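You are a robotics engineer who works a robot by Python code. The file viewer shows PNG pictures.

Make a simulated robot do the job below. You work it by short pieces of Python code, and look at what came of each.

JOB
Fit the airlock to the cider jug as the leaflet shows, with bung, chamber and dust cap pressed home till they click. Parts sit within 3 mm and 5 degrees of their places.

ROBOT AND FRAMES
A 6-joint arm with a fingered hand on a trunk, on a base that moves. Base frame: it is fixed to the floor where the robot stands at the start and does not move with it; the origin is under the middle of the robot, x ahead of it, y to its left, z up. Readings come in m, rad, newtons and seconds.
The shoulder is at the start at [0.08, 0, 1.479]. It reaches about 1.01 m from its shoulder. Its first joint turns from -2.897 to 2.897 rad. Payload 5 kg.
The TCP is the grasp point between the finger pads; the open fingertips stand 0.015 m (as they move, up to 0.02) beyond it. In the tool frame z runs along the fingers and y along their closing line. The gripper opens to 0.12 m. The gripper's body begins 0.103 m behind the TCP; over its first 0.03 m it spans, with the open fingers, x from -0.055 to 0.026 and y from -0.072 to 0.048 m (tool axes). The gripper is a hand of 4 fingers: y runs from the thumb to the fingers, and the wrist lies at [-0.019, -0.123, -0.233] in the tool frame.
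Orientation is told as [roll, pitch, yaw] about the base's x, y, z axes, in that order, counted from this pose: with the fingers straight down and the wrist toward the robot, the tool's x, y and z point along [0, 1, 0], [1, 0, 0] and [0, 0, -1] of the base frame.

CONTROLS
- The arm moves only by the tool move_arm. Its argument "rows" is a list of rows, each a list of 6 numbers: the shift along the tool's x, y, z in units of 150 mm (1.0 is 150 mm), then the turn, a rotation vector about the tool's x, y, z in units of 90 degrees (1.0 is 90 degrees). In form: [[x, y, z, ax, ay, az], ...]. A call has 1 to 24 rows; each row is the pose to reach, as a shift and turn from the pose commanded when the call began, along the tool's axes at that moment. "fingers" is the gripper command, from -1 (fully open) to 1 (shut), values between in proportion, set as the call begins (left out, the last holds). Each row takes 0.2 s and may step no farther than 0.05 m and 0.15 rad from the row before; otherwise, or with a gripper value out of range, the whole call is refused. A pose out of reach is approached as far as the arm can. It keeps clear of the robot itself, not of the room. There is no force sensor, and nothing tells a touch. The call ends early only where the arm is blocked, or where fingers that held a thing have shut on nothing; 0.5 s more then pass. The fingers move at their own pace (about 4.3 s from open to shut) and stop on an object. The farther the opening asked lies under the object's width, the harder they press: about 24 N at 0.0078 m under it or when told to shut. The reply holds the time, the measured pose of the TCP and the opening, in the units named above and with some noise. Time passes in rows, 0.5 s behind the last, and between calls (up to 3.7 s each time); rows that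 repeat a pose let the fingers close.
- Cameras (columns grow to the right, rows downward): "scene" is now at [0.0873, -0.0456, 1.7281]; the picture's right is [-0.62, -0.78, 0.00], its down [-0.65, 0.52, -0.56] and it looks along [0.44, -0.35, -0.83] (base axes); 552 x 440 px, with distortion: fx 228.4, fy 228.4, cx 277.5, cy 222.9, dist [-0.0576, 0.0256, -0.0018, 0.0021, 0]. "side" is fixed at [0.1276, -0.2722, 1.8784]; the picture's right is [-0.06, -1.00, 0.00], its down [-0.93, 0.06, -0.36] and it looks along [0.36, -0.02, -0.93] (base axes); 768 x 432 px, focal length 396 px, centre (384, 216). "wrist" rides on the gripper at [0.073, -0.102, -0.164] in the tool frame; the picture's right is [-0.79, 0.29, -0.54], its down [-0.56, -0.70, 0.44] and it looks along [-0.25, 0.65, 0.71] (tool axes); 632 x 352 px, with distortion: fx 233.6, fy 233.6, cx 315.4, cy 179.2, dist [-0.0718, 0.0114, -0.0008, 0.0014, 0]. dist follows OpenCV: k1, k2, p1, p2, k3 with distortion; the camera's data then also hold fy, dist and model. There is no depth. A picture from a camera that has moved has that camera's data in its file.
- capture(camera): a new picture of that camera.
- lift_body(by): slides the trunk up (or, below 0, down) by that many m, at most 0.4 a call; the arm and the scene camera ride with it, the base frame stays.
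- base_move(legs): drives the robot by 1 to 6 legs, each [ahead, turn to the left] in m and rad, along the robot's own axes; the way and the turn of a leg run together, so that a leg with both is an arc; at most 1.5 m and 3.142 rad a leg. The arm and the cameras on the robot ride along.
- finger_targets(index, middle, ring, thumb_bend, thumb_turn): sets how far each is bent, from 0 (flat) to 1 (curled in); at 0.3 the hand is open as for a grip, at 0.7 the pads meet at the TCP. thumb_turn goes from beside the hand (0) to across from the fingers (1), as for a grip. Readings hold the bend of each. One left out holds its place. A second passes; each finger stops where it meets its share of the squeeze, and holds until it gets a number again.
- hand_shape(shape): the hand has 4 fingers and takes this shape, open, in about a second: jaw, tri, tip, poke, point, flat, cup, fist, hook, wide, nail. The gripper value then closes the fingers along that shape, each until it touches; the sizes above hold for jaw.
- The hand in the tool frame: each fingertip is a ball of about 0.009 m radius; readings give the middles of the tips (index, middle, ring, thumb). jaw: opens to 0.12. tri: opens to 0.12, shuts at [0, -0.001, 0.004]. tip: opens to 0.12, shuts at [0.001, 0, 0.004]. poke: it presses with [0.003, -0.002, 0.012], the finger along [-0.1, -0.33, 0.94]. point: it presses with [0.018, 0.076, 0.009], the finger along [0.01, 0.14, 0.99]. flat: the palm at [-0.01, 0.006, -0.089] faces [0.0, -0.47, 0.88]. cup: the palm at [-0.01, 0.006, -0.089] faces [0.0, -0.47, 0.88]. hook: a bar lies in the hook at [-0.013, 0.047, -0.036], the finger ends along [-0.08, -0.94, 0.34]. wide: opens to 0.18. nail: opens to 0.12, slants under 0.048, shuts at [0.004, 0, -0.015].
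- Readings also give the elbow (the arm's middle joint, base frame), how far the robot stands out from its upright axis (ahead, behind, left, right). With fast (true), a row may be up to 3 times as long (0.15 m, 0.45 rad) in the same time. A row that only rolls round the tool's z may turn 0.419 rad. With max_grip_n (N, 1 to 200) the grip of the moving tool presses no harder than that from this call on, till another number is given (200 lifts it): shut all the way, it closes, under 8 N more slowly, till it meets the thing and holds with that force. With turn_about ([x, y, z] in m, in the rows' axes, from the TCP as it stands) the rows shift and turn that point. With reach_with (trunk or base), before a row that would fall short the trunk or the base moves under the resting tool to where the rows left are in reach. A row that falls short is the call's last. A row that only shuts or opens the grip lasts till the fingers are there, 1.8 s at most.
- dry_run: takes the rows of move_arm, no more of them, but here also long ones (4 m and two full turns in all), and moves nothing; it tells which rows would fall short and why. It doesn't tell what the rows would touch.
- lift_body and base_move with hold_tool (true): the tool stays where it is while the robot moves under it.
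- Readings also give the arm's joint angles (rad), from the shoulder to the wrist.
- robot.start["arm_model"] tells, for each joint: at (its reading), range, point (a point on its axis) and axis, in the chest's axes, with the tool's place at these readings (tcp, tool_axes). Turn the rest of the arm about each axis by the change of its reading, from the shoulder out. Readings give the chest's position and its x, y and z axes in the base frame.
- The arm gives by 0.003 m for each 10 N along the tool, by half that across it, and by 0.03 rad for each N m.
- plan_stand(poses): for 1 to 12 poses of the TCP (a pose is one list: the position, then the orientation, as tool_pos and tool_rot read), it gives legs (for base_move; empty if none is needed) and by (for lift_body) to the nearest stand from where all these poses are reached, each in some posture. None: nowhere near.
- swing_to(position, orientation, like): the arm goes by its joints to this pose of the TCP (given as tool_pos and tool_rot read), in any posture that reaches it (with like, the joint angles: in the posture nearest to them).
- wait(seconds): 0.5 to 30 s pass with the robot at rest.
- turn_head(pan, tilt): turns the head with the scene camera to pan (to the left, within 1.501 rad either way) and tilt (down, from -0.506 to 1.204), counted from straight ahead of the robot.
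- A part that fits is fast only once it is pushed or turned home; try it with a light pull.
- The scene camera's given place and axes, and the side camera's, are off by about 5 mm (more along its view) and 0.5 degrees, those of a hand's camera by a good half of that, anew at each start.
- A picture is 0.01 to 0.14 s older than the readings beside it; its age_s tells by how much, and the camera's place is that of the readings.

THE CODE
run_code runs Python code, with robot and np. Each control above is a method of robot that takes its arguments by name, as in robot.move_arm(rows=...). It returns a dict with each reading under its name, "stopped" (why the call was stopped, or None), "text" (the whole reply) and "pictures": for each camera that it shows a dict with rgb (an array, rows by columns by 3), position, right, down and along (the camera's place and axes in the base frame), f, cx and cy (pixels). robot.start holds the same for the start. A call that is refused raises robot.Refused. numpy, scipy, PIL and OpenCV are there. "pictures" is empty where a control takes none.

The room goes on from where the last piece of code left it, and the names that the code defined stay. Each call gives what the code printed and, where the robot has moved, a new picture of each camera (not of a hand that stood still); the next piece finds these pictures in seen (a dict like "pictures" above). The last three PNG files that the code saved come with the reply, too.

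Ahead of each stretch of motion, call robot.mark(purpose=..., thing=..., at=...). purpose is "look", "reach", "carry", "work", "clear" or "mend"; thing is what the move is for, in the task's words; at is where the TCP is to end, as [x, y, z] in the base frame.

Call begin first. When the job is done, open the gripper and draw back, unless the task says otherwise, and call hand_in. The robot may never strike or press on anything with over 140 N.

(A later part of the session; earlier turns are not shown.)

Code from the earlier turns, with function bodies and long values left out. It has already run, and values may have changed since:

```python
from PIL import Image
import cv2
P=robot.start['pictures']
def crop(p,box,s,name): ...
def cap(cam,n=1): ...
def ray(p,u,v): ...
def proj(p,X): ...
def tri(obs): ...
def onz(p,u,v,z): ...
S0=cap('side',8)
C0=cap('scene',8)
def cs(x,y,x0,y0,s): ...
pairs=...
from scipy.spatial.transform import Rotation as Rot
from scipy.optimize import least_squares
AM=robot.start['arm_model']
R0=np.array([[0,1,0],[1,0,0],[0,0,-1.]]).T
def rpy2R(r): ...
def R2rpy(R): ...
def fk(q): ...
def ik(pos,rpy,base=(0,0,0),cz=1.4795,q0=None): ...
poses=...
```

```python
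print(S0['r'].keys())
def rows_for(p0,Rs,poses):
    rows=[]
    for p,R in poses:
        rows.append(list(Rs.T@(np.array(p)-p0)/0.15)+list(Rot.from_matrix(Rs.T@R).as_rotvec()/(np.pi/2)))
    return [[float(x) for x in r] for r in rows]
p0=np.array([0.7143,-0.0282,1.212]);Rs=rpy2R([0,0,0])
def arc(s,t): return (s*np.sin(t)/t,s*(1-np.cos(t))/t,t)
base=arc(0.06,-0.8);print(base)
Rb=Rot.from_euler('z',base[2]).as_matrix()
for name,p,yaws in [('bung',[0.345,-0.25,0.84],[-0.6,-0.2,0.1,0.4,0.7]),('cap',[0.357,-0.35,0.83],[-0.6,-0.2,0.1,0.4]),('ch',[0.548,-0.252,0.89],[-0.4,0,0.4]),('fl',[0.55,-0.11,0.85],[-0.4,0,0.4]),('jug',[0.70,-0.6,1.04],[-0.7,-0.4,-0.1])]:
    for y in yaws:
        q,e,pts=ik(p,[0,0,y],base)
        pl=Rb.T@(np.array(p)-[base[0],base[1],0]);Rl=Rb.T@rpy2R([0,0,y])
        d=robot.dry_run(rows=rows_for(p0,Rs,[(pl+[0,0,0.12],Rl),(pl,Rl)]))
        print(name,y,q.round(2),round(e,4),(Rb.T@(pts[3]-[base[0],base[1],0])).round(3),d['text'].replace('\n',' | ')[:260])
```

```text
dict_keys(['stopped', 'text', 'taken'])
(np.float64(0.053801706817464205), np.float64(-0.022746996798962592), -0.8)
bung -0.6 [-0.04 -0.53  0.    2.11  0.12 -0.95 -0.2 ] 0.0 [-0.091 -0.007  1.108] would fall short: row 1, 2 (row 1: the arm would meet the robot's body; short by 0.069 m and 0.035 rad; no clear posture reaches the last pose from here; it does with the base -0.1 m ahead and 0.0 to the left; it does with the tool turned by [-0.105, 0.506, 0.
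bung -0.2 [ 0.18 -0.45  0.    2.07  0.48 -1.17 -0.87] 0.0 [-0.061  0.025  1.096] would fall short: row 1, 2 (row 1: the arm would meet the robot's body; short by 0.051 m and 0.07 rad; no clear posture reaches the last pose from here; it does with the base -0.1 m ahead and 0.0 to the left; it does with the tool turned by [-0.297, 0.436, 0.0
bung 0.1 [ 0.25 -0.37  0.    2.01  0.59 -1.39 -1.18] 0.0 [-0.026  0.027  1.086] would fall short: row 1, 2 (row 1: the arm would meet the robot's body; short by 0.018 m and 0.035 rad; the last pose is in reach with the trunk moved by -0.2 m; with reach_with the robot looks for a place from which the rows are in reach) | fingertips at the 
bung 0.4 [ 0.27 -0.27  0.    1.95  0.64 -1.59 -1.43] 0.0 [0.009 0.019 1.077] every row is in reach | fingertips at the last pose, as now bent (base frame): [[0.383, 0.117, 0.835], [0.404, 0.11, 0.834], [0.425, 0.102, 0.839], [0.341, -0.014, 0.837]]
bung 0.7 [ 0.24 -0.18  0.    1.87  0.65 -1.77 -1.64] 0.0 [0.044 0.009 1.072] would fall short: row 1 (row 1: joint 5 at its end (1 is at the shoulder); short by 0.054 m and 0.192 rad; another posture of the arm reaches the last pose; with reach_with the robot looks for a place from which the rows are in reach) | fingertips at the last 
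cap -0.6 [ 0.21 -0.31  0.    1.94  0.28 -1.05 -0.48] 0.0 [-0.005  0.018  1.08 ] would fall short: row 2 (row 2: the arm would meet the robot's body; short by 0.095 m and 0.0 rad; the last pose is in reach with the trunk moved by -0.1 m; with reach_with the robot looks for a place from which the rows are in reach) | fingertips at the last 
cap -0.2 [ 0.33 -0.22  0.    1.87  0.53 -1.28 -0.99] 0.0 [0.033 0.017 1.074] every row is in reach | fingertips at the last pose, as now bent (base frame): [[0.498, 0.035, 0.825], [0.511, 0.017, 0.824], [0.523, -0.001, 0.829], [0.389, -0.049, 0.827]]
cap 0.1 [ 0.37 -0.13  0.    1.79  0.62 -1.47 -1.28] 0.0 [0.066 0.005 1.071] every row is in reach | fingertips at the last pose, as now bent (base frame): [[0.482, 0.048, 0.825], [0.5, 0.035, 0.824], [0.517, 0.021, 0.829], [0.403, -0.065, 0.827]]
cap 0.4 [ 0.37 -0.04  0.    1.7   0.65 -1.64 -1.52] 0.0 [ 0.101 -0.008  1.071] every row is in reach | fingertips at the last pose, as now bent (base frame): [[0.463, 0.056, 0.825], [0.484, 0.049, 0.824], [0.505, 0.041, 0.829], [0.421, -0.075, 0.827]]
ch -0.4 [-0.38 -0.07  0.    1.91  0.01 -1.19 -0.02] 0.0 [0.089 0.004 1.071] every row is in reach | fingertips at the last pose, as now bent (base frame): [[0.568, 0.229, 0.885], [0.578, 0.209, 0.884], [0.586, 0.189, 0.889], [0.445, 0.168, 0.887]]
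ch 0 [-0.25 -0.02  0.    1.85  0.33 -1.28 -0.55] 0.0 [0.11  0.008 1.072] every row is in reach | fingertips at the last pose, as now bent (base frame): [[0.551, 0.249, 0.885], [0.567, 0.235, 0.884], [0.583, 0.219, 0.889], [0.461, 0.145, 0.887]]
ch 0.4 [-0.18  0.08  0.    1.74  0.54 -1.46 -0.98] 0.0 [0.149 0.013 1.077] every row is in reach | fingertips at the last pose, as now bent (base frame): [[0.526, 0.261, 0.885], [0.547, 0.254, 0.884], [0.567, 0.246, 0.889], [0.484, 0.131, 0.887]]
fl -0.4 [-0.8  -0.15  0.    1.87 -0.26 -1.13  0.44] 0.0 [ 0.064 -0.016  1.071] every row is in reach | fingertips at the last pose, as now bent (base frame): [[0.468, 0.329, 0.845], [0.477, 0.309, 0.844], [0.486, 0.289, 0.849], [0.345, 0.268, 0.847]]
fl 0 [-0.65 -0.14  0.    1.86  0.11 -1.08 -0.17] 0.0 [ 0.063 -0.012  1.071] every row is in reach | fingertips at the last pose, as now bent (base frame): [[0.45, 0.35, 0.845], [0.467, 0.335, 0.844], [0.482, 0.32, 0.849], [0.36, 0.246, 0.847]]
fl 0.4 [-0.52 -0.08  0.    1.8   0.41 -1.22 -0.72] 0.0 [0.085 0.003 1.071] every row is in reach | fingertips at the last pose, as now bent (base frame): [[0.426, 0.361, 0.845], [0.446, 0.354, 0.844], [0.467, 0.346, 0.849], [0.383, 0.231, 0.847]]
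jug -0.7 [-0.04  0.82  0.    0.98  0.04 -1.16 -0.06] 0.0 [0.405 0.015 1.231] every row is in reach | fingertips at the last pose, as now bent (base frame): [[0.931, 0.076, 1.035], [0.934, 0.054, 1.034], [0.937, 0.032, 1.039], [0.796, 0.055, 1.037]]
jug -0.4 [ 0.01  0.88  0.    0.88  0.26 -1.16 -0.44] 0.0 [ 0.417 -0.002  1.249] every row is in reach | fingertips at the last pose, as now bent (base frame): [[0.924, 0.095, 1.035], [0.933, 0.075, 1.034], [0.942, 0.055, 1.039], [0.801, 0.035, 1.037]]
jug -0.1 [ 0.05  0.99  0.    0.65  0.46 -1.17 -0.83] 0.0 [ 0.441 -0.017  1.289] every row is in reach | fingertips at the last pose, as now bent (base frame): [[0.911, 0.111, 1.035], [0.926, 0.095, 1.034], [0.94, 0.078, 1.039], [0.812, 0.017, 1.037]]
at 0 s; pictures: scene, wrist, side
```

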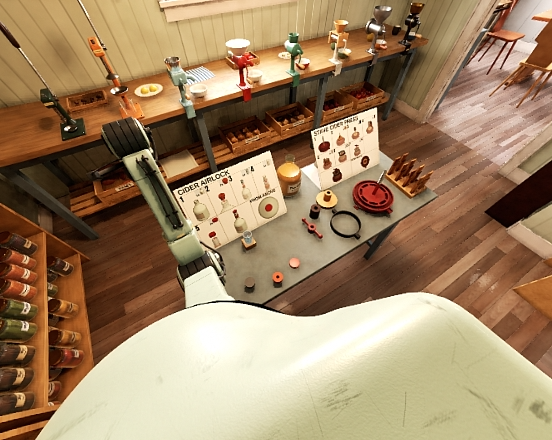

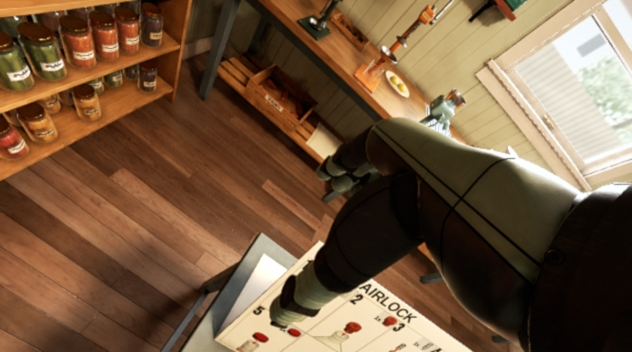

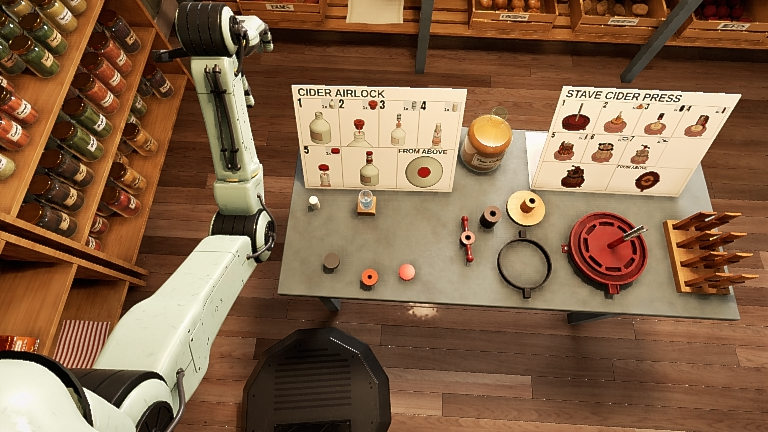

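```python
def teststand(base,items):
    Rb=Rot.from_euler('z',base[2]).as_matrix();print('BASE',np.round(base,3))
    for name,p,yaws in items:
        for y in yaws:
            q,e,pts=ik(p,[0,0,y],base)
            pl=Rb.T@(np.array(p)-[base[0],base[1],0]);Rl=Rb.T@rpy2R([0,0,y])
            d=robot.dry_run(rows=rows_for(p0,Rs,[(pl+[0,0,0.12],Rl),(pl,Rl)]))
            print(' ',name,y,q.round(2),round(e,4),(Rb.T@(pts[3]-[base[0],base[1],0])).round(3),d['text'].replace('\n',' | ')[:90].split('|')[0])
items=[('bung',[0.345,-0.25,0.84],[-0.3,0.0,0.3,0.6]),('cap',[0.357,-0.35,0.83],[-0.3,0,0.3]),('jug',[0.70,-0.6,1.04],[-0.5,-0.2])]
for b in [(0.01,-0.12,-1.5),(0.0,-0.17,-1.57),(-0.03,-0.2,-1.72),(0.03,-0.08,-1.2),(-0.08,-0.25,-1.88),(-0.08,-0.3,-1.0)]:
    teststand(b,items)
```

```text
BASE [ 0.01 -0.12 -1.5 ]
  bung -0.3 [-1.34 -0.43  0.    2.05 -0.1  -0.99  0.17] 0.0 [ 0.05  -0.129  1.093] would fall short: row 1, 2 (row 1: the arm would meet the robot's body; short by 0.202 m a
  bung 0.0 [-1.17 -0.4   0.    2.04  0.23 -1.03 -0.38] 0.0 [ 0.032 -0.114  1.09 ] would fall short: row 1, 2 (row 1: the arm would meet the robot's body; short by 0.173 m a
  bung 0.3 [-1.05 -0.34  0.    2.    0.46 -1.19 -0.82] 0.0 [ 0.03  -0.087  1.083] every row is in reach 
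  bung 0.6 [-0.98 -0.26  0.    1.94  0.58 -1.39 -1.14] 0.0 [ 0.042 -0.056  1.076] every row is in reach 
  cap -0.3 [-0.95 -0.31  0.    1.94  0.17 -1.01 -0.29] 0.0 [ 0.03 -0.07  1.08] every row is in reach 
  cap 0 [-0.84 -0.26  0.    1.9   0.42 -1.14 -0.74] 0.0 [ 0.036 -0.049  1.076] every row is in reach 
  cap 0.3 [-0.77 -0.18  0.    1.84  0.56 -1.33 -1.07] 0.0 [ 0.055 -0.024  1.072] every row is in reach 
  jug -0.5 [-0.94  0.85  0.    0.94  0.04 -1.14 -0.07] 0.0 [0.276 0.266 1.239] every row is in reach 
  jug -0.2 [-0.89  0.9   0.    0.83  0.27 -1.14 -0.45] 0.0 [0.297 0.266 1.258] every row is in reach 
BASE [ 0.   -0.17 -1.57]
  bung -0.3 [-1.65 -0.39  0.    2.03 -0.26 -1.04  0.44] 0.0 [ 0.089 -0.119  1.088] would fall short: row 1, 2 (row 1: joint 3 at its end (1 is at the shoulder); short by 0.4
  bung 0.0 [-1.48 -0.39  0.    2.03  0.06 -1.   -0.1 ] 0.0 [ 0.069 -0.118  1.088] would fall short: row 1, 2 (row 1: joint 3 at its end (1 is at the shoulder); short by 0.3
  bung 0.3 [-1.34 -0.35  0.    2.    0.35 -1.1  -0.6 ] 0.0 [ 0.056 -0.1    1.084] would fall short: row 1, 2 (row 1: the arm would meet the robot's body; short by 0.222 m a
  bung 0.6 [-1.25 -0.28  0.    1.95  0.52 -1.29 -0.97] 0.0 [ 0.056 -0.07   1.077] every row is in reach 
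  cap -0.3 [-1.23 -0.33  0.    1.96  0.03 -0.98 -0.05] 0.0 [ 0.049 -0.088  1.081] every row is in reach 
  cap 0 [-1.1  -0.29  0.    1.93  0.32 -1.07 -0.54] 0.0 [ 0.044 -0.07   1.078] every row is in reach 
  cap 0.3 [-1.01 -0.22  0.    1.87  0.5  -1.24 -0.93] 0.0 [ 0.052 -0.044  1.074] every row is in reach 
  jug -0.5 [-1.08  0.81  0.    1.02 -0.01 -1.18  0.01] 0.0 [0.23  0.283 1.225] every row is in reach 
  jug -0.2 [-1.03  0.85  0.    0.94  0.22 -1.18 -0.36] 0.0 [0.25  0.283 1.239] every row is in reach 
BASE [-0.03 -0.2  -1.72]
  bung -0.3 [-1.9  -0.28  0.    1.95 -0.31 -1.1   0.54] 0.0 [ 0.104 -0.07   1.077] would fall short: row 1, 2 (row 1: joint 3, 5 at its end (1 is at the shoulder); short by 
  bung 0.0 [-1.76 -0.29  0.    1.96 -0.03 -1.02  0.04] 0.0 [ 0.094 -0.077  1.078] would fall short: row 1, 2 (row 1: joint 3, 5 at its end (1 is at the shoulder); short by 
  bung 0.3 [-1.63 -0.26  0.    1.93  0.26 -1.08 -0.45] 0.0 [ 0.083 -0.066  1.076] would fall short: row 1, 2 (row 1: joint 5 at its end (1 is at the shoulder); short by 0.6
  bung 0.6 [-1.53 -0.19  0.    1.88  0.47 -1.23 -0.84] 0.0 [ 0.078 -0.04   1.073] would fall short: row 1 (row 1: joint 5 at its end (1 is at the shoulder); short by 0.697 
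  cap -0.3 [-1.53 -0.24  0.    1.89 -0.08 -1.01  0.13] 0.0 [ 0.077 -0.061  1.075] every row is in reach 
  cap 0 [-1.4  -0.22  0.    1.87  0.22 -1.04 -0.37] 0.0 [ 0.071 -0.051  1.074] every row is in reach 
  cap 0.3 [-1.31 -0.16  0.    1.82  0.44 -1.18 -0.78] 0.0 [ 0.072 -0.028  1.072] every row is in reach 
  jug -0.5 [-1.3   0.9   0.    0.84 -0.05 -1.09  0.09] 0.0 [0.172 0.33  1.256] every row is in reach 
  jug -0.2 [-1.25  0.94  0.    0.75  0.19 -1.07 -0.31] 0.0 [0.191 0.333 1.27 ] every row is in reach 
BASE [ 0.03 -0.08 -1.2 ]
  bung -0.3 [-0.75 -0.5   0.    2.09  0.11 -0.96 -0.18] 0.0 [-0.037 -0.11   1.103] would fall short: row 1, 2 (row 1: the arm would meet the robot's body; short by 0.122 m a
  bung 0.0 [-0.59 -0.45  0.    2.07  0.4  -1.1  -0.7 ] 0.0 [-0.038 -0.078  1.096] would fall short: row 1, 2 (row 1: the arm would meet the robot's body; short by 0.093 m a
  bung 0.3 [-0.49 -0.37  0.    2.02  0.56 -1.31 -1.07] 0.0 [-0.019 -0.052  1.086] would fall short: row 1, 2 (row 1: the arm would meet the robot's body; short by 0.04 m an
  bung 0.6 [-0.45 -0.28  0.    1.95  0.63 -1.52 -1.33] 0.0 [ 0.012 -0.033  1.078] every row is in reach 
  cap -0.3 [-0.41 -0.32  0.    1.95  0.33 -1.07 -0.57] 0.0 [-0.005 -0.036  1.081] would fall short: row 2 (row 2: the arm would meet the robot's body; short by 0.119 m and 
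  cap 0 [-0.31 -0.25  0.    1.9   0.51 -1.25 -0.95] 0.0 [ 0.018 -0.02   1.076] every row is in reach 
  cap 0.3 [-0.27 -0.17  0.    1.83  0.61 -1.44 -1.24] 0.0 [ 0.051 -0.008  1.072] every row is in reach 
  jug -0.5 [-0.54  0.81  0.    1.    0.1  -1.18 -0.16] 0.0 [0.356 0.167 1.228] every row is in reach 
  jug -0.2 [-0.49  0.88  0.    0.88  0.32 -1.19 -0.54] 0.0 [0.377 0.16  1.249] every row is in reach 
BASE [-0.08 -0.25 -1.88]
  bung -0.3 [-2.16 -0.1   0.    1.79 -0.37 -1.15  0.64] 0.0 [ 0.081 -0.002  1.071] would fall short: row 1, 2 (row 1: joint 5 at its end (1 is at the shoulder); short by 0.8
  bung 0.0 [-2.05 -0.12  0.    1.81 -0.12 -1.06  0.2 ] 0.0 [ 0.085 -0.01   1.071] would fall short: row 1, 2 (row 1: joint 5 at its end (1 is at the shoulder); short by 0.8
  bung 0.3 [-1.94 -0.1   0.    1.8   0.16 -1.06 -0.27] 0.0 [ 0.081 -0.004  1.071] would fall short: row 1, 2 (row 1: joint 5 at its end (1 is at the shoulder); short by 0.8
  bung 0.6 [-1.85 -0.05  0.    1.74  0.39 -1.17 -0.68] 0.0 [0.075 0.016 1.071] would fall short: row 1, 2 (row 1: joint 5 at its end (1 is at the shoulder); short by 0.8
  cap -0.3 [-1.86 -0.1   0.    1.77 -0.19 -1.04  0.33] 0.0 [ 0.081 -0.004  1.071] would fall short: row 1, 2 (row 1: joint 3 at its end (1 is at the shoulder); short by 0.5
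  cap 0 [-1.75 -0.1   0.    1.76  0.09 -1.02 -0.15] 0.0 [ 8.000e-02 -1.000e-03  1.071e+00] would fall short: row 1 (row 1: joint 3 at its end (1 is at the shoulder); short by 0.538 
  cap 0.3 [-1.66 -0.05  0.    1.72  0.34 -1.11 -0.59] 0.0 [0.078 0.016 1.071] would fall short: row 1 (row 1: joint 5 at its end (1 is at the shoulder); short by 0.731 
  jug -0.5 [-1.55  1.2   0.    0.21 -0.15 -0.76  0.25] 0.0021 [0.086 0.393 1.367] would fall short: row 1, 2 (row 1: joint 5 at its end (1 is at the shoulder); short by 0.9
  jug -0.2 [-1.5   1.2   0.    0.21  0.15 -0.75 -0.25] 0.0061 [0.106 0.392 1.366] would fall short: row 1, 2 (row 1: joint 5 at its end (1 is at the shoulder); short by 0.9
BASE [-0.08 -0.3  -1.  ]
  bung -0.3 [-1.48 -0.22  0.    1.9  -0.47 -1.23  0.84] 0.0 [ 0.075 -0.05   1.074] every row is in reach 
  bung 0.0 [-1.36 -0.26  0.    1.93 -0.24 -1.07  0.41] 0.0 [ 0.066 -0.064  1.076] every row is in reach 
  bung 0.3 [-1.23 -0.25  0.    1.93  0.05 -1.03 -0.08] 0.0 [ 0.058 -0.061  1.076] every row is in reach 
  bung 0.6 [-1.11 -0.22  0.    1.9   0.32 -1.12 -0.55] 0.0 [ 0.058 -0.044  1.074] every row is in reach 
  cap -0.3 [-1.13 -0.26  0.    1.91 -0.29 -1.06  0.49] 0.0 [ 0.05  -0.062  1.076] every row is in reach 
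  cap 0 [-0.99 -0.27  0.    1.91  0.01 -1.   -0.01] 0.0 [ 0.041 -0.059  1.077] every row is in reach 
  cap 0.3 [-0.87 -0.24  0.    1.89  0.29 -1.07 -0.5 ] 0.0 [ 0.043 -0.044  1.075] every row is in reach 
  jug -0.5 [-0.7   0.77  0.    1.09 -0.13 -1.22  0.21] 0.0 [0.318 0.201 1.214] every row is in reach 
  jug -0.2 [-0.64  0.79  0.    1.06  0.1  -1.2  -0.16] 0.0 [0.332 0.19  1.219] every row is in reach
at 0 s; pictures: scene, wrist, side
```

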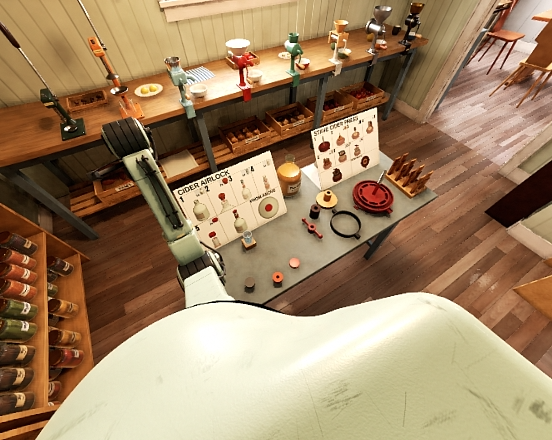

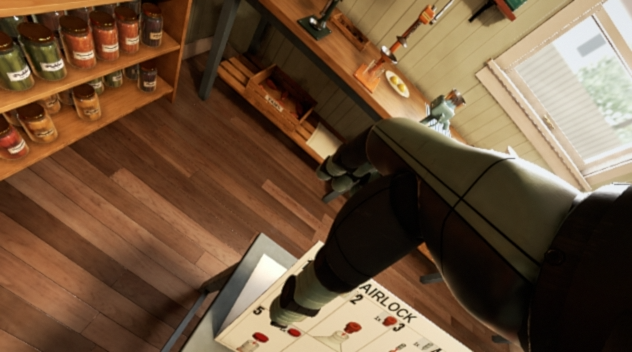

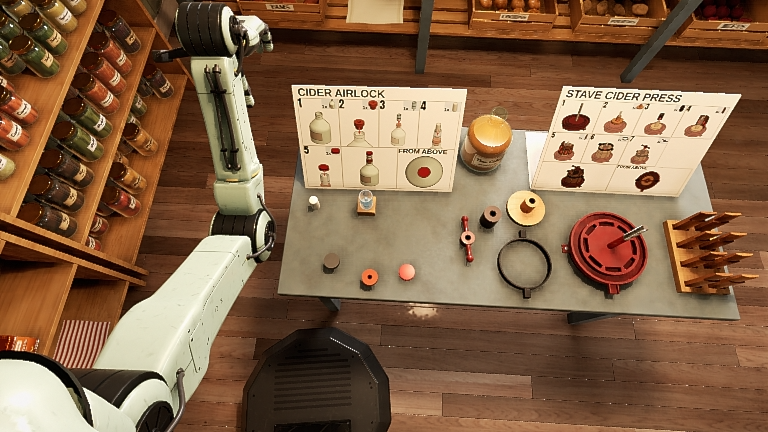

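```python
robot.mark(purpose="reach",thing="stand in front of the cider jug and its parts",at=[0.673,-0.546,1.212])
r=robot.base_move(legs=[[0,-1.65]])
print(r['text'])
```

```text
clock: 5.0
tool_pos: [-0.0842, -0.7093, 1.21]
tool_rot: [0.002, 0.0, -1.651]
gripper_width: 0.1196
shape: jaw
bend: [0.3, 0.3, 0.3, 0.3, 0.97]
fingertips: [[0.0077, 0.0678, 0.0032], [-0.0146, 0.0689, 0.0049], [-0.0354, 0.0692, -0.0001], [-0.0002, -0.0703, 0.0021]]
joint angles: [0.093, 0.684, 0.0, 1.848, 0.059, -1.887, -0.054]
elbow: [-0.0547, -0.3647, 1.1887]
trunk travel left (down, up): [-0.758, 0.082]
robot x, y, heading: [0.0038, 0.0008, -1.647]
stands out: [0.806, 0.296, 0.338, 0.338]
chest position: [-0.0004, -0.0, 1.4795]
chest axes: [[-0.0797, -0.9968, -0.0001], [0.9968, -0.0797, 0.0002], [-0.0002, 0.0, 1.0]]
head pan, tilt: [-0.674, 0.977]
at 5 s; pictures: scene, wrist, side
```

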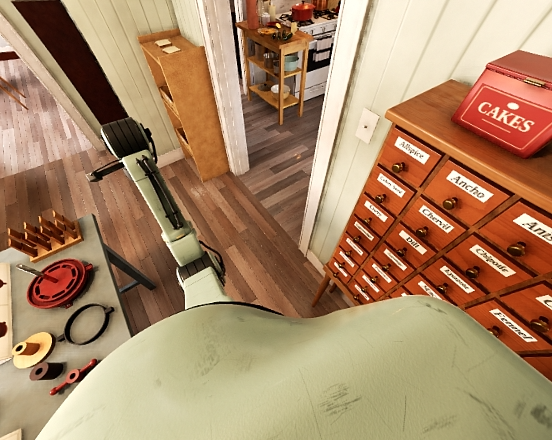

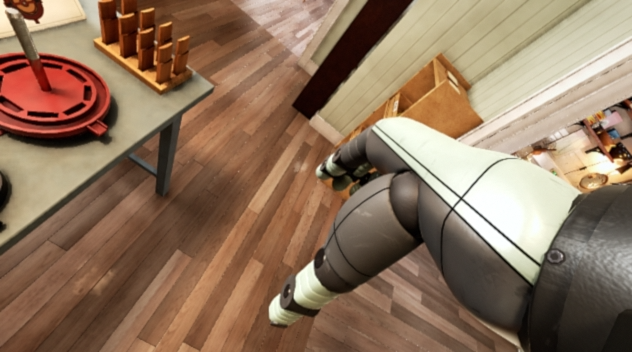

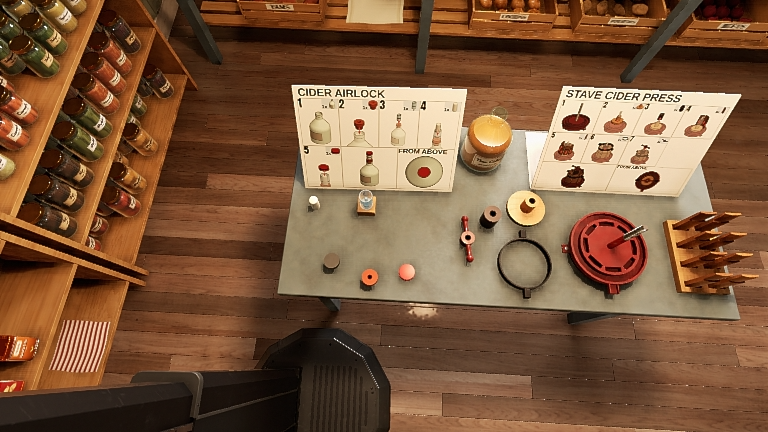

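```python
C1=cap('scene',4);W1=cap('wrist',4);S1=cap('side',8)
for n,uv,z in [('cab leg',(313,306),0),('jamb',(307,260),0),('jamb2',(240,173),0),('shelf',(205,183),0),('cabtop',(386,112),1.2),('cabtop',(386,112),1.3),('cabtop2',(551,205),1.2),('cabtop2',(551,205),1.3),('cabbot',(326,268),.3),('cabbot2',(355,304),.3)]:
    print(n,onz(C1,*uv,z).round(3))
print(tri([(S1,739,318),(C1,94,214),(W1,214,86)]))
for z in (0.05,0.15,.25): print(onz(S1,318,328,z),onz(S1,390,400,z))
```

```text
cab leg [-0.533 -0.213  0.   ]
jamb [-0.774 -0.497  0.   ]
jamb2 [-0.997 -1.679  0.   ]
shelf [-0.64  -1.815  0.   ]
cabtop [-1.02  -0.441  1.2  ]
cabtop [-0.836 -0.373  1.3  ]
cabtop2 [-0.938  0.174  1.2  ]
cabtop2 [-0.77   0.125  1.3  ]
cabbot [-0.698 -0.298  0.3  ]
cabbot2 [-0.646 -0.021  0.3  ]
(array([ 0.18287265, -1.20731169,  0.81809065]), [0.006441609398584331, 0.008892737252053364, 0.0037342578350361114])
[0.30846336 0.01099598 0.05      ] [-0.00281515 -0.28911917  0.05      ]
[ 0.29857147 -0.00449276  0.15      ] [ 0.0043176  -0.28819381  0.15      ]
[ 0.28867958 -0.01998149  0.25      ] [ 0.01145034 -0.28726846  0.25      ]
at 5 s; pictures: none, as the robot has not moved
```

```python
robot.mark(purpose="reach",thing="stand in front of the cider jug and its parts",at=[0.664,-0.64,1.211])
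r=robot.base_move(legs=[[0.53,0],[0,1.533]])
print(r['text'])
C2=cap('scene',8);W2=cap('wrist',8);S2=cap('side',8)
crop(W2,(0,0,632,352),2,'a.png')
```

```text
clock: 12.6
tool_pos: [0.6627, -0.6452, 1.2113]
tool_rot: [-0.002, 0.0, -0.125]
gripper_width: 0.1197
shape: jaw
bend: [0.3, 0.3, 0.3, 0.3, 0.97]
fingertips: [[0.0077, 0.0678, 0.0032], [-0.0146, 0.0689, 0.0049], [-0.0354, 0.0692, -0.0001], [-0.0002, -0.0703, 0.0021]]
joint angles: [0.091, 0.684, 0.0, 1.848, 0.058, -1.888, -0.056]
elbow: [0.3157, -0.6021, 1.1899]
trunk travel left (down, up): [-0.758, 0.082]
robot x, y, heading: [-0.0421, -0.5305, -0.125]
stands out: [0.806, 0.296, 0.338, 0.338]
chest position: [-0.0422, -0.53, 1.4788]
chest axes: [[0.9924, -0.1228, -0.0001], [0.1228, 0.9924, -0.0003], [0.0001, 0.0003, 1.0]]
head pan, tilt: [-0.674, 0.977]
at 13 s; pictures: scene, wrist, side, a.png
```

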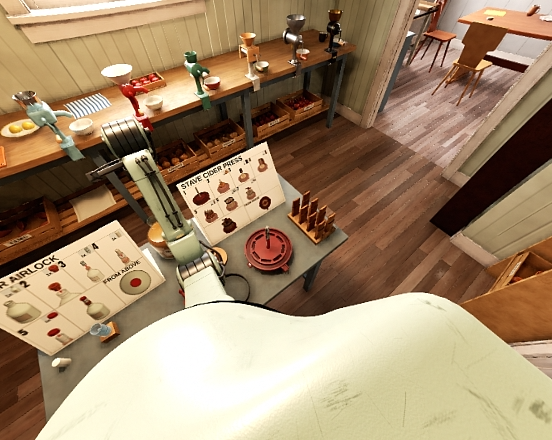

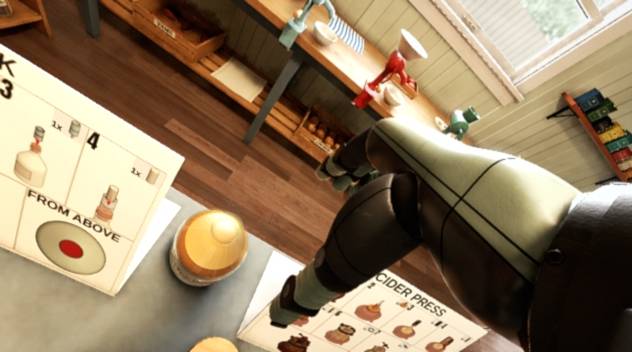

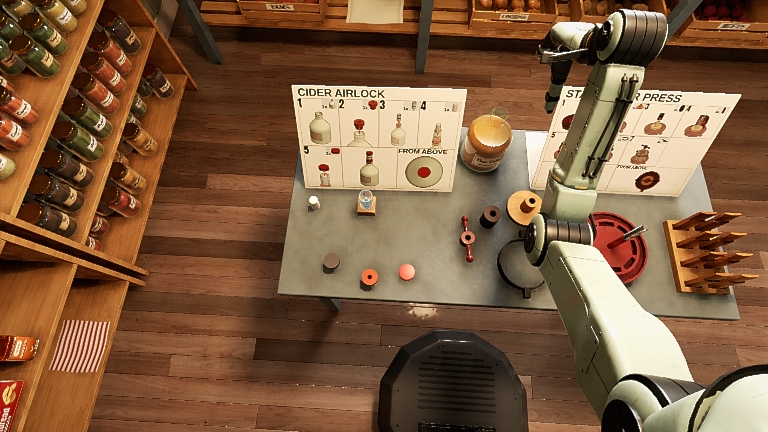

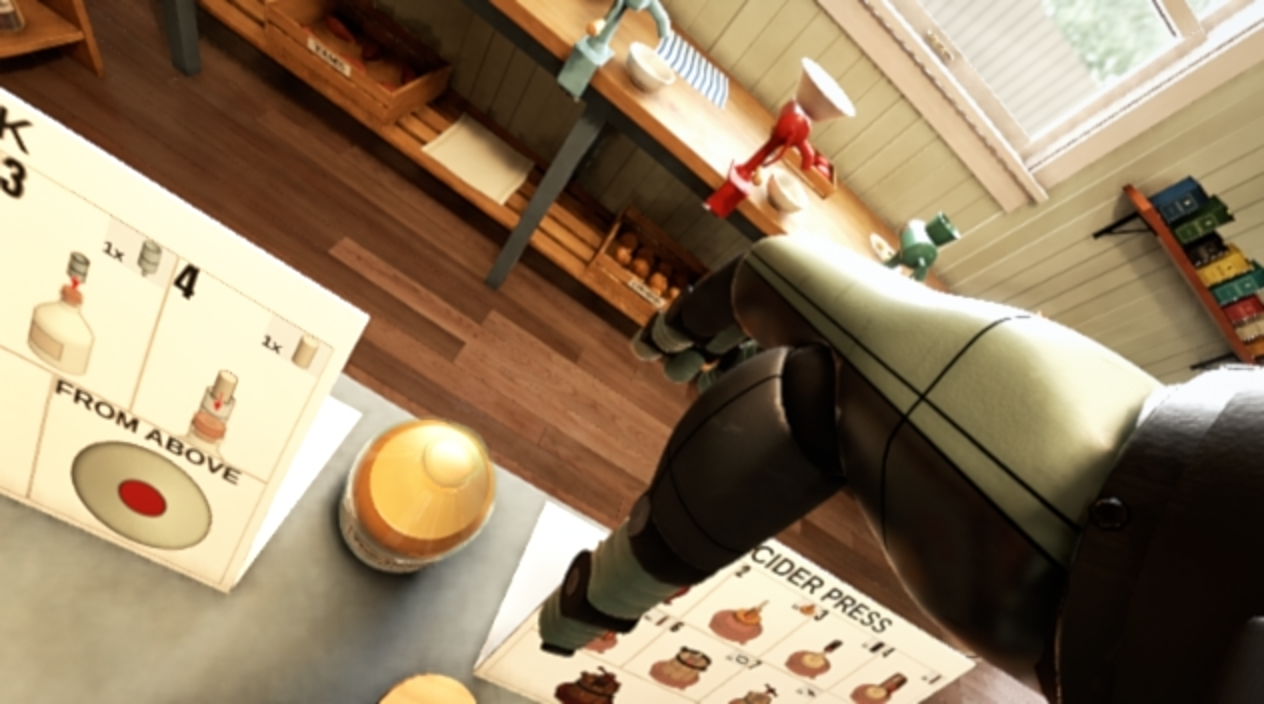

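```python
from PIL import ImageDraw
def view(p,box,s,name,curves=None,pts=None,gamma=1.0,stretch=False,grid=0):
    a=p.get('rgbf',p['rgb']).astype(np.float32)[box[1]:box[3],box[0]:box[2]]
    if stretch:
        lo=np.percentile(a,0.5,axis=(0,1));hi=np.percentile(a,99.8,axis=(0,1));a=(a-lo)/(hi-lo)*255
    a=cv2.resize(a.astype(np.float32),None,fx=s,fy=s,interpolation=cv2.INTER_CUBIC)
    a=(np.clip(a/255,0,1)**gamma*255).astype(np.uint8)
    im=Image.fromarray(a);d=ImageDraw.Draw(im)
    cols=['lime','cyan','magenta','blue','yellow','red']
    for i,c in enumerate(curves or []):
        uv=(proj(p,c)-box[:2])*s
        for x,y in uv: d.ellipse([x-1,y-1,x+1,y+1],fill=cols[i%6])
    for uv in (pts if pts is not None else []):
        x,y=(np.array(uv)-box[:2])*s;d.line([x-4,y,x+4,y],fill='blue');d.line([x,y-4,x,y+4],fill='blue')
    if name: im.save(name)
    return im
def circ(c,r,n=48,R=np.eye(3)):
    t=np.linspace(0,2*np.pi,n,endpoint=False);return np.array(c)+(r*np.stack([np.cos(t),np.sin(t),0*t],1))@R.T
view(W2,(160,200,260,295),10,'a.png')
view(W2,(0,110,170,230),7,'b.png')
view(C2,(40,300,140,380),10,'c.png')
print(W2['r'])
for i in range(4):
    p=robot.capture(camera='wrist')['pictures']['wrist'];print(p['position'],p['right'],p['along'])
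```

```text
{'stopped': None, 'text': 'taken', 'taken': ''}
[ 0.5702 -0.559   1.3747] [ 0.1898 -0.8171  0.5444] [ 0.6161 -0.3326 -0.714 ]
[ 0.5702 -0.559   1.3747] [ 0.1898 -0.8171  0.5444] [ 0.6161 -0.3326 -0.714 ]
[ 0.5702 -0.559   1.3747] [ 0.1898 -0.8171  0.5444] [ 0.6161 -0.3326 -0.714 ]
[ 0.5702 -0.559   1.3747] [ 0.1898 -0.8171  0.5444] [ 0.6161 -0.3326 -0.714 ]
at 13 s; pictures: a.png, b.png, c.png
```

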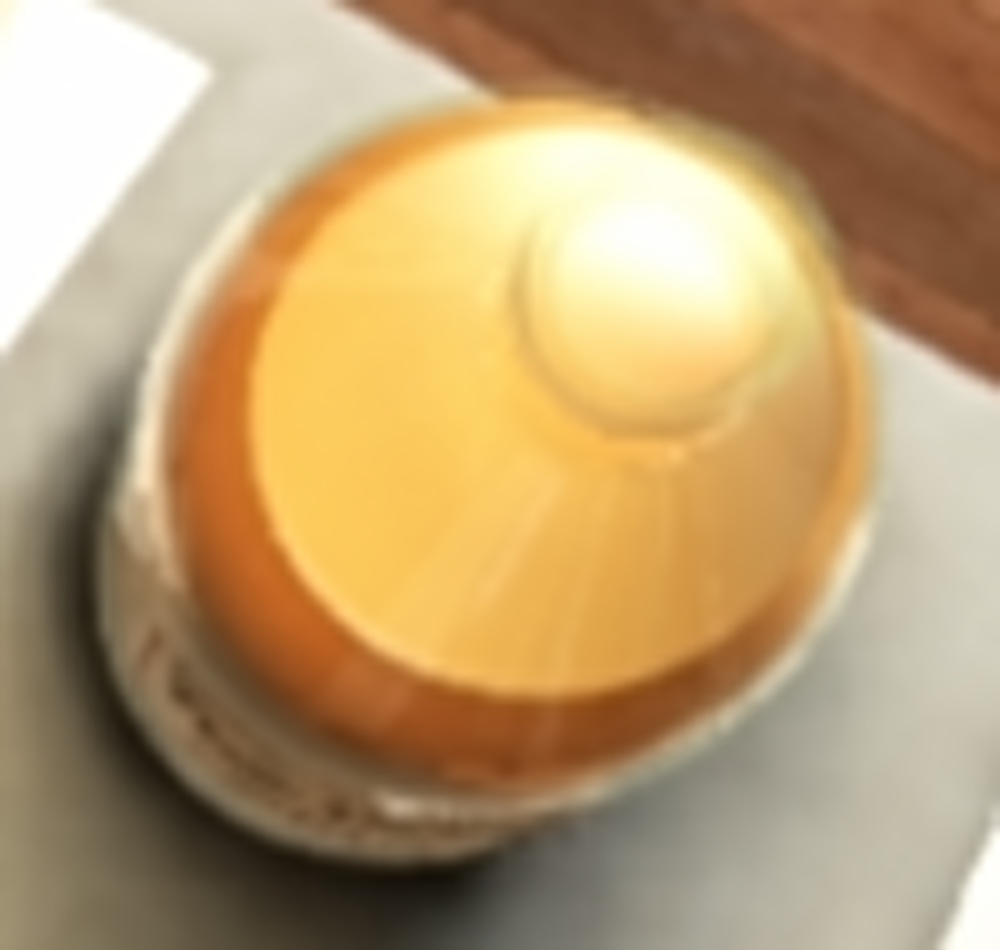

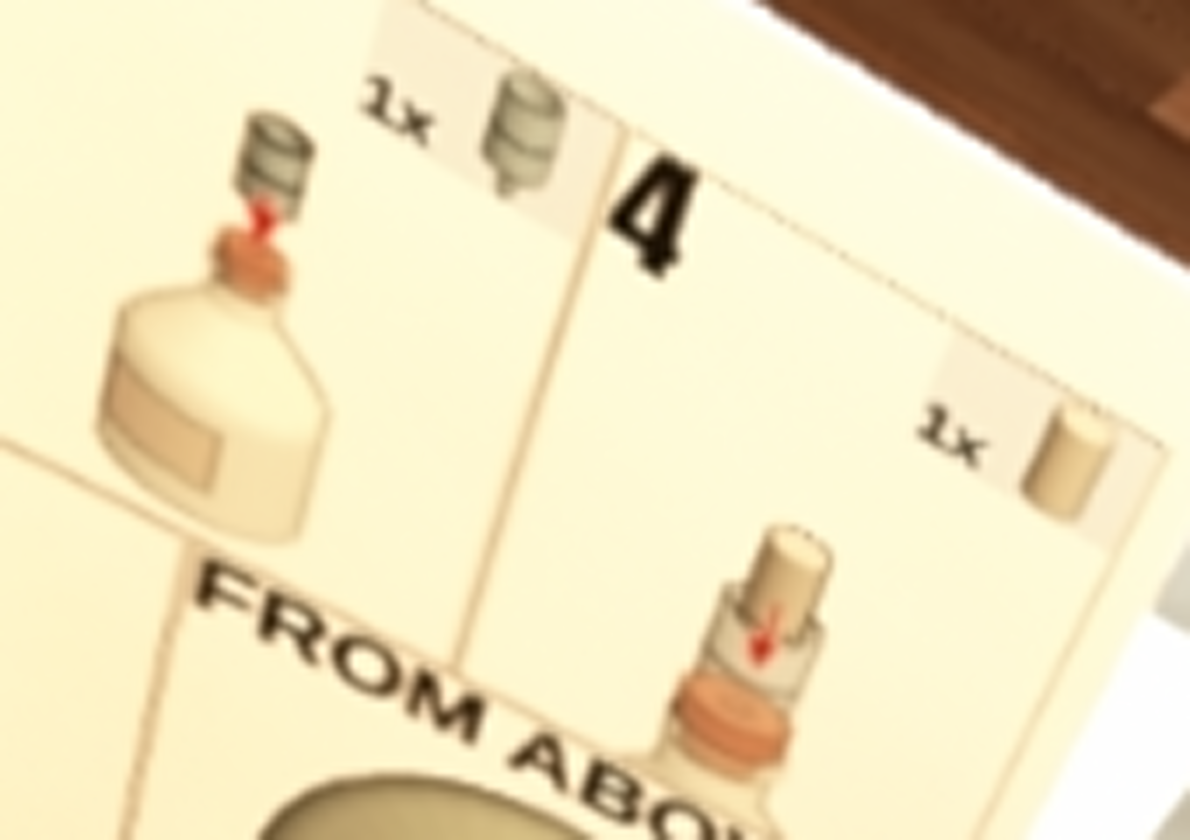

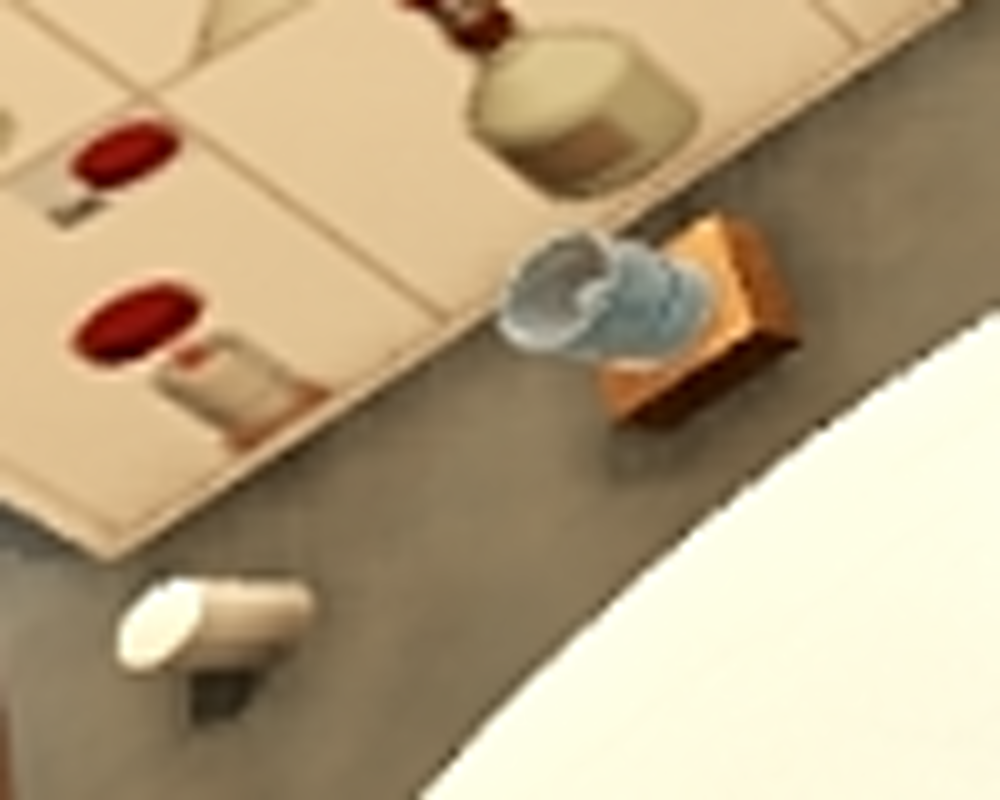

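```python
def Rc(p): return np.array([p['right'],p['down'],p['along']]).T
for p,tp,tr in [(P['wrist'],[0.7144,-0.0281,1.2113],[0.001,0.002,0.001]),(W1,[-0.0842,-0.7093,1.21],[0.002,0,-1.651]),(W2,r['tool_pos'],r['tool_rot'])]:
    R=rpy2R(tr);print((R.T@(p['position']-tp)).round(4),(R.T@Rc(p)).T.round(4).tolist())
print(r['tool_pos'],r['tool_rot'],r['joint angles'])
def sheet(items,name,h=12,s=10,cols=6):
    ims=[]
    for lab,p,uv in items:
        H,W=p['rgb'].shape[:2]
        x=int(np.clip(round(uv[0]),h,W-h));y=int(np.clip(round(uv[1]),h,H-h))
        im=view(p,(x-h,y-h,x+h,y+h),s,None,pts=[uv]);ImageDraw.Draw(im).text((2,2),lab,fill='blue');ims.append(im)
    w=2*h*s+4;n=len(ims);S=Image.new('RGB',(w*cols,w*((n+cols-1)//cols)))
    for i,im in enumerate(ims):S.paste(im,(w*(i%cols),w*(i//cols)))
    S.save(name)
V={'S':S1,'C0':C0,'C1':C1,'C2':C2,'W0':P['wrist'],'W1':W1,'W2':W2}
OBS={
'L1TR':{'S':(467.1,89.3),'C0':(269.7,150.3),'C2':(116.5,219.5),'W2':(185,159)},
'L1BR':{'S':(452,192),'C0':(287,212.8),'C2':(165.5,280),'W2':(114,295.5)},
'L1BL':{'S':(305.2,188),'C2':(50.7,356.3),'W0':(215,341)},
'L1TL':{'S':(291.6,85),'W0':(320,241)},
'L2BL':{'S':(531,189),'C0':(321,190.5),'W2':(237,336.5)},
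'L2TL':{'S':(563,86),'C0':(311,131),'C2':(176,183)},
'L2TR':{'S':(741.5,94),'C0':(376.5,107.5),'C2':(267,141)},
'L2BR':{'S':(678,196.5),'C0':(379.5,164),'C2':(286,201)},
'TFR':{'S':(739.5,318.5),'C0':(437.5,194.5),'C1':(94,214),'C2':(349,236),'W1':(214.5,86)},
'F2':{'S':(525,132),'C0':(300.8,169.4),'W2':(273,250.5)},
}
sheet([(k+c,V[c],uv) for k,o in OBS.items() for c,uv in o.items()],'a.png',h=8,s=12,cols=7)
for k,o in OBS.items():
    X,e=tri([(V[c],*uv) for c,uv in o.items()]);print(k,X.round(4),np.round(e,4))
```

```text
[ 0.0748 -0.102  -0.1625] [[-0.7889, 0.2855, -0.5441], [-0.559, -0.7007, 0.4432], [-0.2547, 0.654, 0.7124]]
[ 0.0736 -0.104  -0.1636] [[-0.7883, 0.2889, -0.5434], [-0.5612, -0.6999, 0.442], [-0.2525, 0.6532, 0.7137]]
[ 0.0737 -0.1025 -0.1635] [[-0.7881, 0.2902, -0.5428], [-0.5618, -0.6998, 0.4414], [-0.2518, 0.6528, 0.7145]]
[0.6627, -0.6452, 1.2113] [-0.002, 0.0, -0.125] [0.091, 0.684, 0.0, 1.848, 0.058, -1.888, -0.056]
L1TR [ 0.7273 -0.5106  1.1066] [0.0035 0.0042 0.0033 0.0008]
L1BR [ 0.5809 -0.4947  0.8395] [0.0032 0.0077 0.005  0.0002]
L1BL [ 0.617  -0.0772  0.8548] [0.002  0.0014 0.0008]
L1TL [ 0.769  -0.0915  1.1042] [0.001 0.001]
L2BL [ 0.5762 -0.7252  0.8374] [0.0032 0.0025 0.001 ]
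L2TL [ 0.7244 -0.7437  1.1048] [0.0057 0.0075 0.0066]
L2TR [ 0.679  -1.1743  1.0897] [0.0085 0.0088 0.002 ]
L2BR [ 0.5236 -1.1468  0.8284] [0.0091 0.0098 0.0011]
TFR [ 0.178  -1.1981  0.8274] [0.0088 0.0044 0.006  0.0019 0.0044]
F2 [ 0.7643 -0.7457  0.8374] [0.0055 0.0072 0.0018]
at 13 s; pictures: a.png
```

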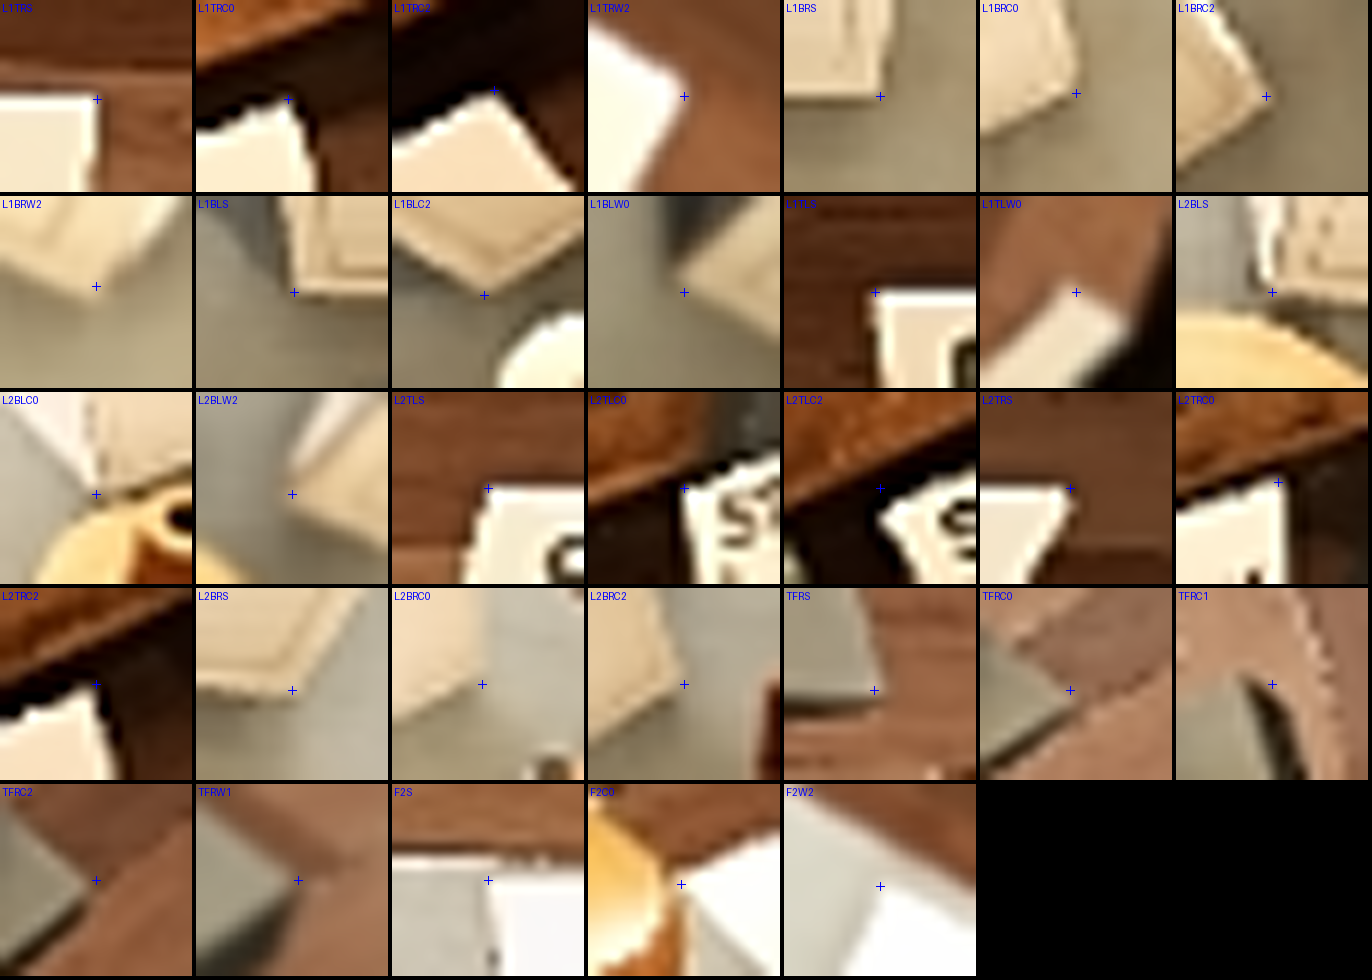

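```python
from scipy.spatial.transform import Slerp
LOG=[]
class St: pass
st=St()
st.p=np.array([0.6630,-0.6455,1.2113]);st.R=rpy2R([0,0,-0.1235])
def path(wps,step=0.035,astep=0.1,n=None,ease=True):
    # wps: list of (pos,yaw or R); smooth path from the commanded pose
    ps=[st.p]+[np.array(w[0],float) for w in wps]
    Rs_=[st.R]+[(rpy2R([0,0,w[1]]) if np.isscalar(w[1]) else w[1]) for w in wps]
    L=[0]
    for i in range(1,len(ps)):
        L.append(L[-1]+max(np.linalg.norm(ps[i]-ps[i-1])/step,Rot.from_matrix(Rs_[i-1].T@Rs_[i]).magnitude()/astep,1e-6))
    L=np.array(L)
    if n is None: n=int(np.ceil(L[-1]))+(1 if ease else 0)
    t=np.arange(1,n+1)/n
    if ease: t=0.5*t+0.5*(3*t**2-2*t**3)
    from scipy.interpolate import PchipInterpolator
    f=PchipInterpolator(L,np.array(ps));sl=Slerp(L,Rot.from_matrix(np.array(Rs_)))
    return [(f(min(x*L[-1],L[-1])),sl(min(x*L[-1],L[-1])).as_matrix()) for x in t]
def go(poses,dry=False,**kw):
    rows=rows_for(st.p,st.R,poses)
    if dry: return robot.dry_run(rows=rows)['text']
    r=robot.move_arm(rows=rows,**kw)
    st.p,st.R=np.array(poses[-1][0]),poses[-1][1]
    LOG.append((st.p.copy(),st.R.copy(),{k:v for k,v in r.items() if k!='pictures'}))
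    print('stopped',r['stopped'],'| cmd',st.p.round(4),R2rpy(st.R).round(3),'| meas',r['tool_pos'],r['tool_rot'],'| d mm',((np.array(r['tool_pos'])-st.p)*1000).round(1),'| w',r['gripper_width'],'t',r['clock'])
    print('  tips',r['fingertips'],'q',r['joint angles'],'chest',r['chest position'])
    return r
def fing(w): return float(1-2*w/0.12)
pp=path([([0.345,-0.25,0.99],0.45)])
print(len(pp),go(pp,dry=True))
print(go(pp+[(np.array([0.345,-0.25,0.85]),pp[-1][1])],dry=True))
robot.mark(purpose="reach",thing="bung",at=[0.345,-0.25,0.86])
r=robot.hand_shape(shape='tri');print(r['text'])
r=go(pp,fingers=fing(0.075))
W3=cap('wrist',8);S3=cap('side',4);C3=cap('scene',4)
view(W3,(0,0,632,352),2,'a.png');
```

```text
17 every row is in reach
fingertips at the last pose, as now bent (base frame): [[0.402, -0.214, 0.986], [0.412, -0.233, 0.985], [0.422, -0.253, 0.99], [0.281, -0.281, 0.988]]
every row is in reach
fingertips at the last pose, as now bent (base frame): [[0.402, -0.214, 0.846], [0.412, -0.233, 0.845], [0.422, -0.253, 0.85], [0.281, -0.281, 0.848]]
clock: 13.5
tool_pos: [0.662, -0.6461, 1.2116]
tool_rot: [0.0, 0.0, -0.125]
gripper_width: 0.1187
shape: tri
bend: [0.31, 0.3, 0.94, 0.3, 0.97]
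fingertips: [[0.0107, 0.0678, 0.0041], [-0.0106, 0.0687, 0.0044], [-0.0333, -0.008, -0.0632], [-0.0002, -0.0703, 0.0021]]
joint angles: [0.091, 0.684, 0.0, 1.85, 0.058, -1.888, -0.054]
elbow: [0.3157, -0.6021, 1.1899]
trunk travel left (down, up): [-0.758, 0.082]
robot x, y, heading: [-0.0421, -0.5305, -0.125]
stands out: [0.806, 0.296, 0.338, 0.338]
chest position: [-0.0423, -0.5304, 1.4788]
chest axes: [[0.9923, -0.1238, -0.0001], [0.1238, 0.9923, 0.0], [0.0, 0.0, 1.0]]
head pan, tilt: [-0.674, 0.977]
stopped None | cmd [ 0.345 -0.25   0.99 ] [0.   0.   0.45] | meas [0.344, -0.2514, 0.9892] [-0.002, -0.001, 0.443] | d mm [-1.  -1.4 -0.8] | w 0.0744 t 17.4
  tips [[0.0108, 0.0463, 0.0056], [-0.011, 0.0448, 0.0054], [-0.0328, -0.0083, -0.0654], [0.0004, -0.0478, 0.0026]] q [-0.942, -0.11, 0.0, 2.257, -0.223, -1.532, 0.311] chest [-0.0424, -0.5302, 1.4788]
at 17 s; pictures: scene, wrist, side, a.png
```

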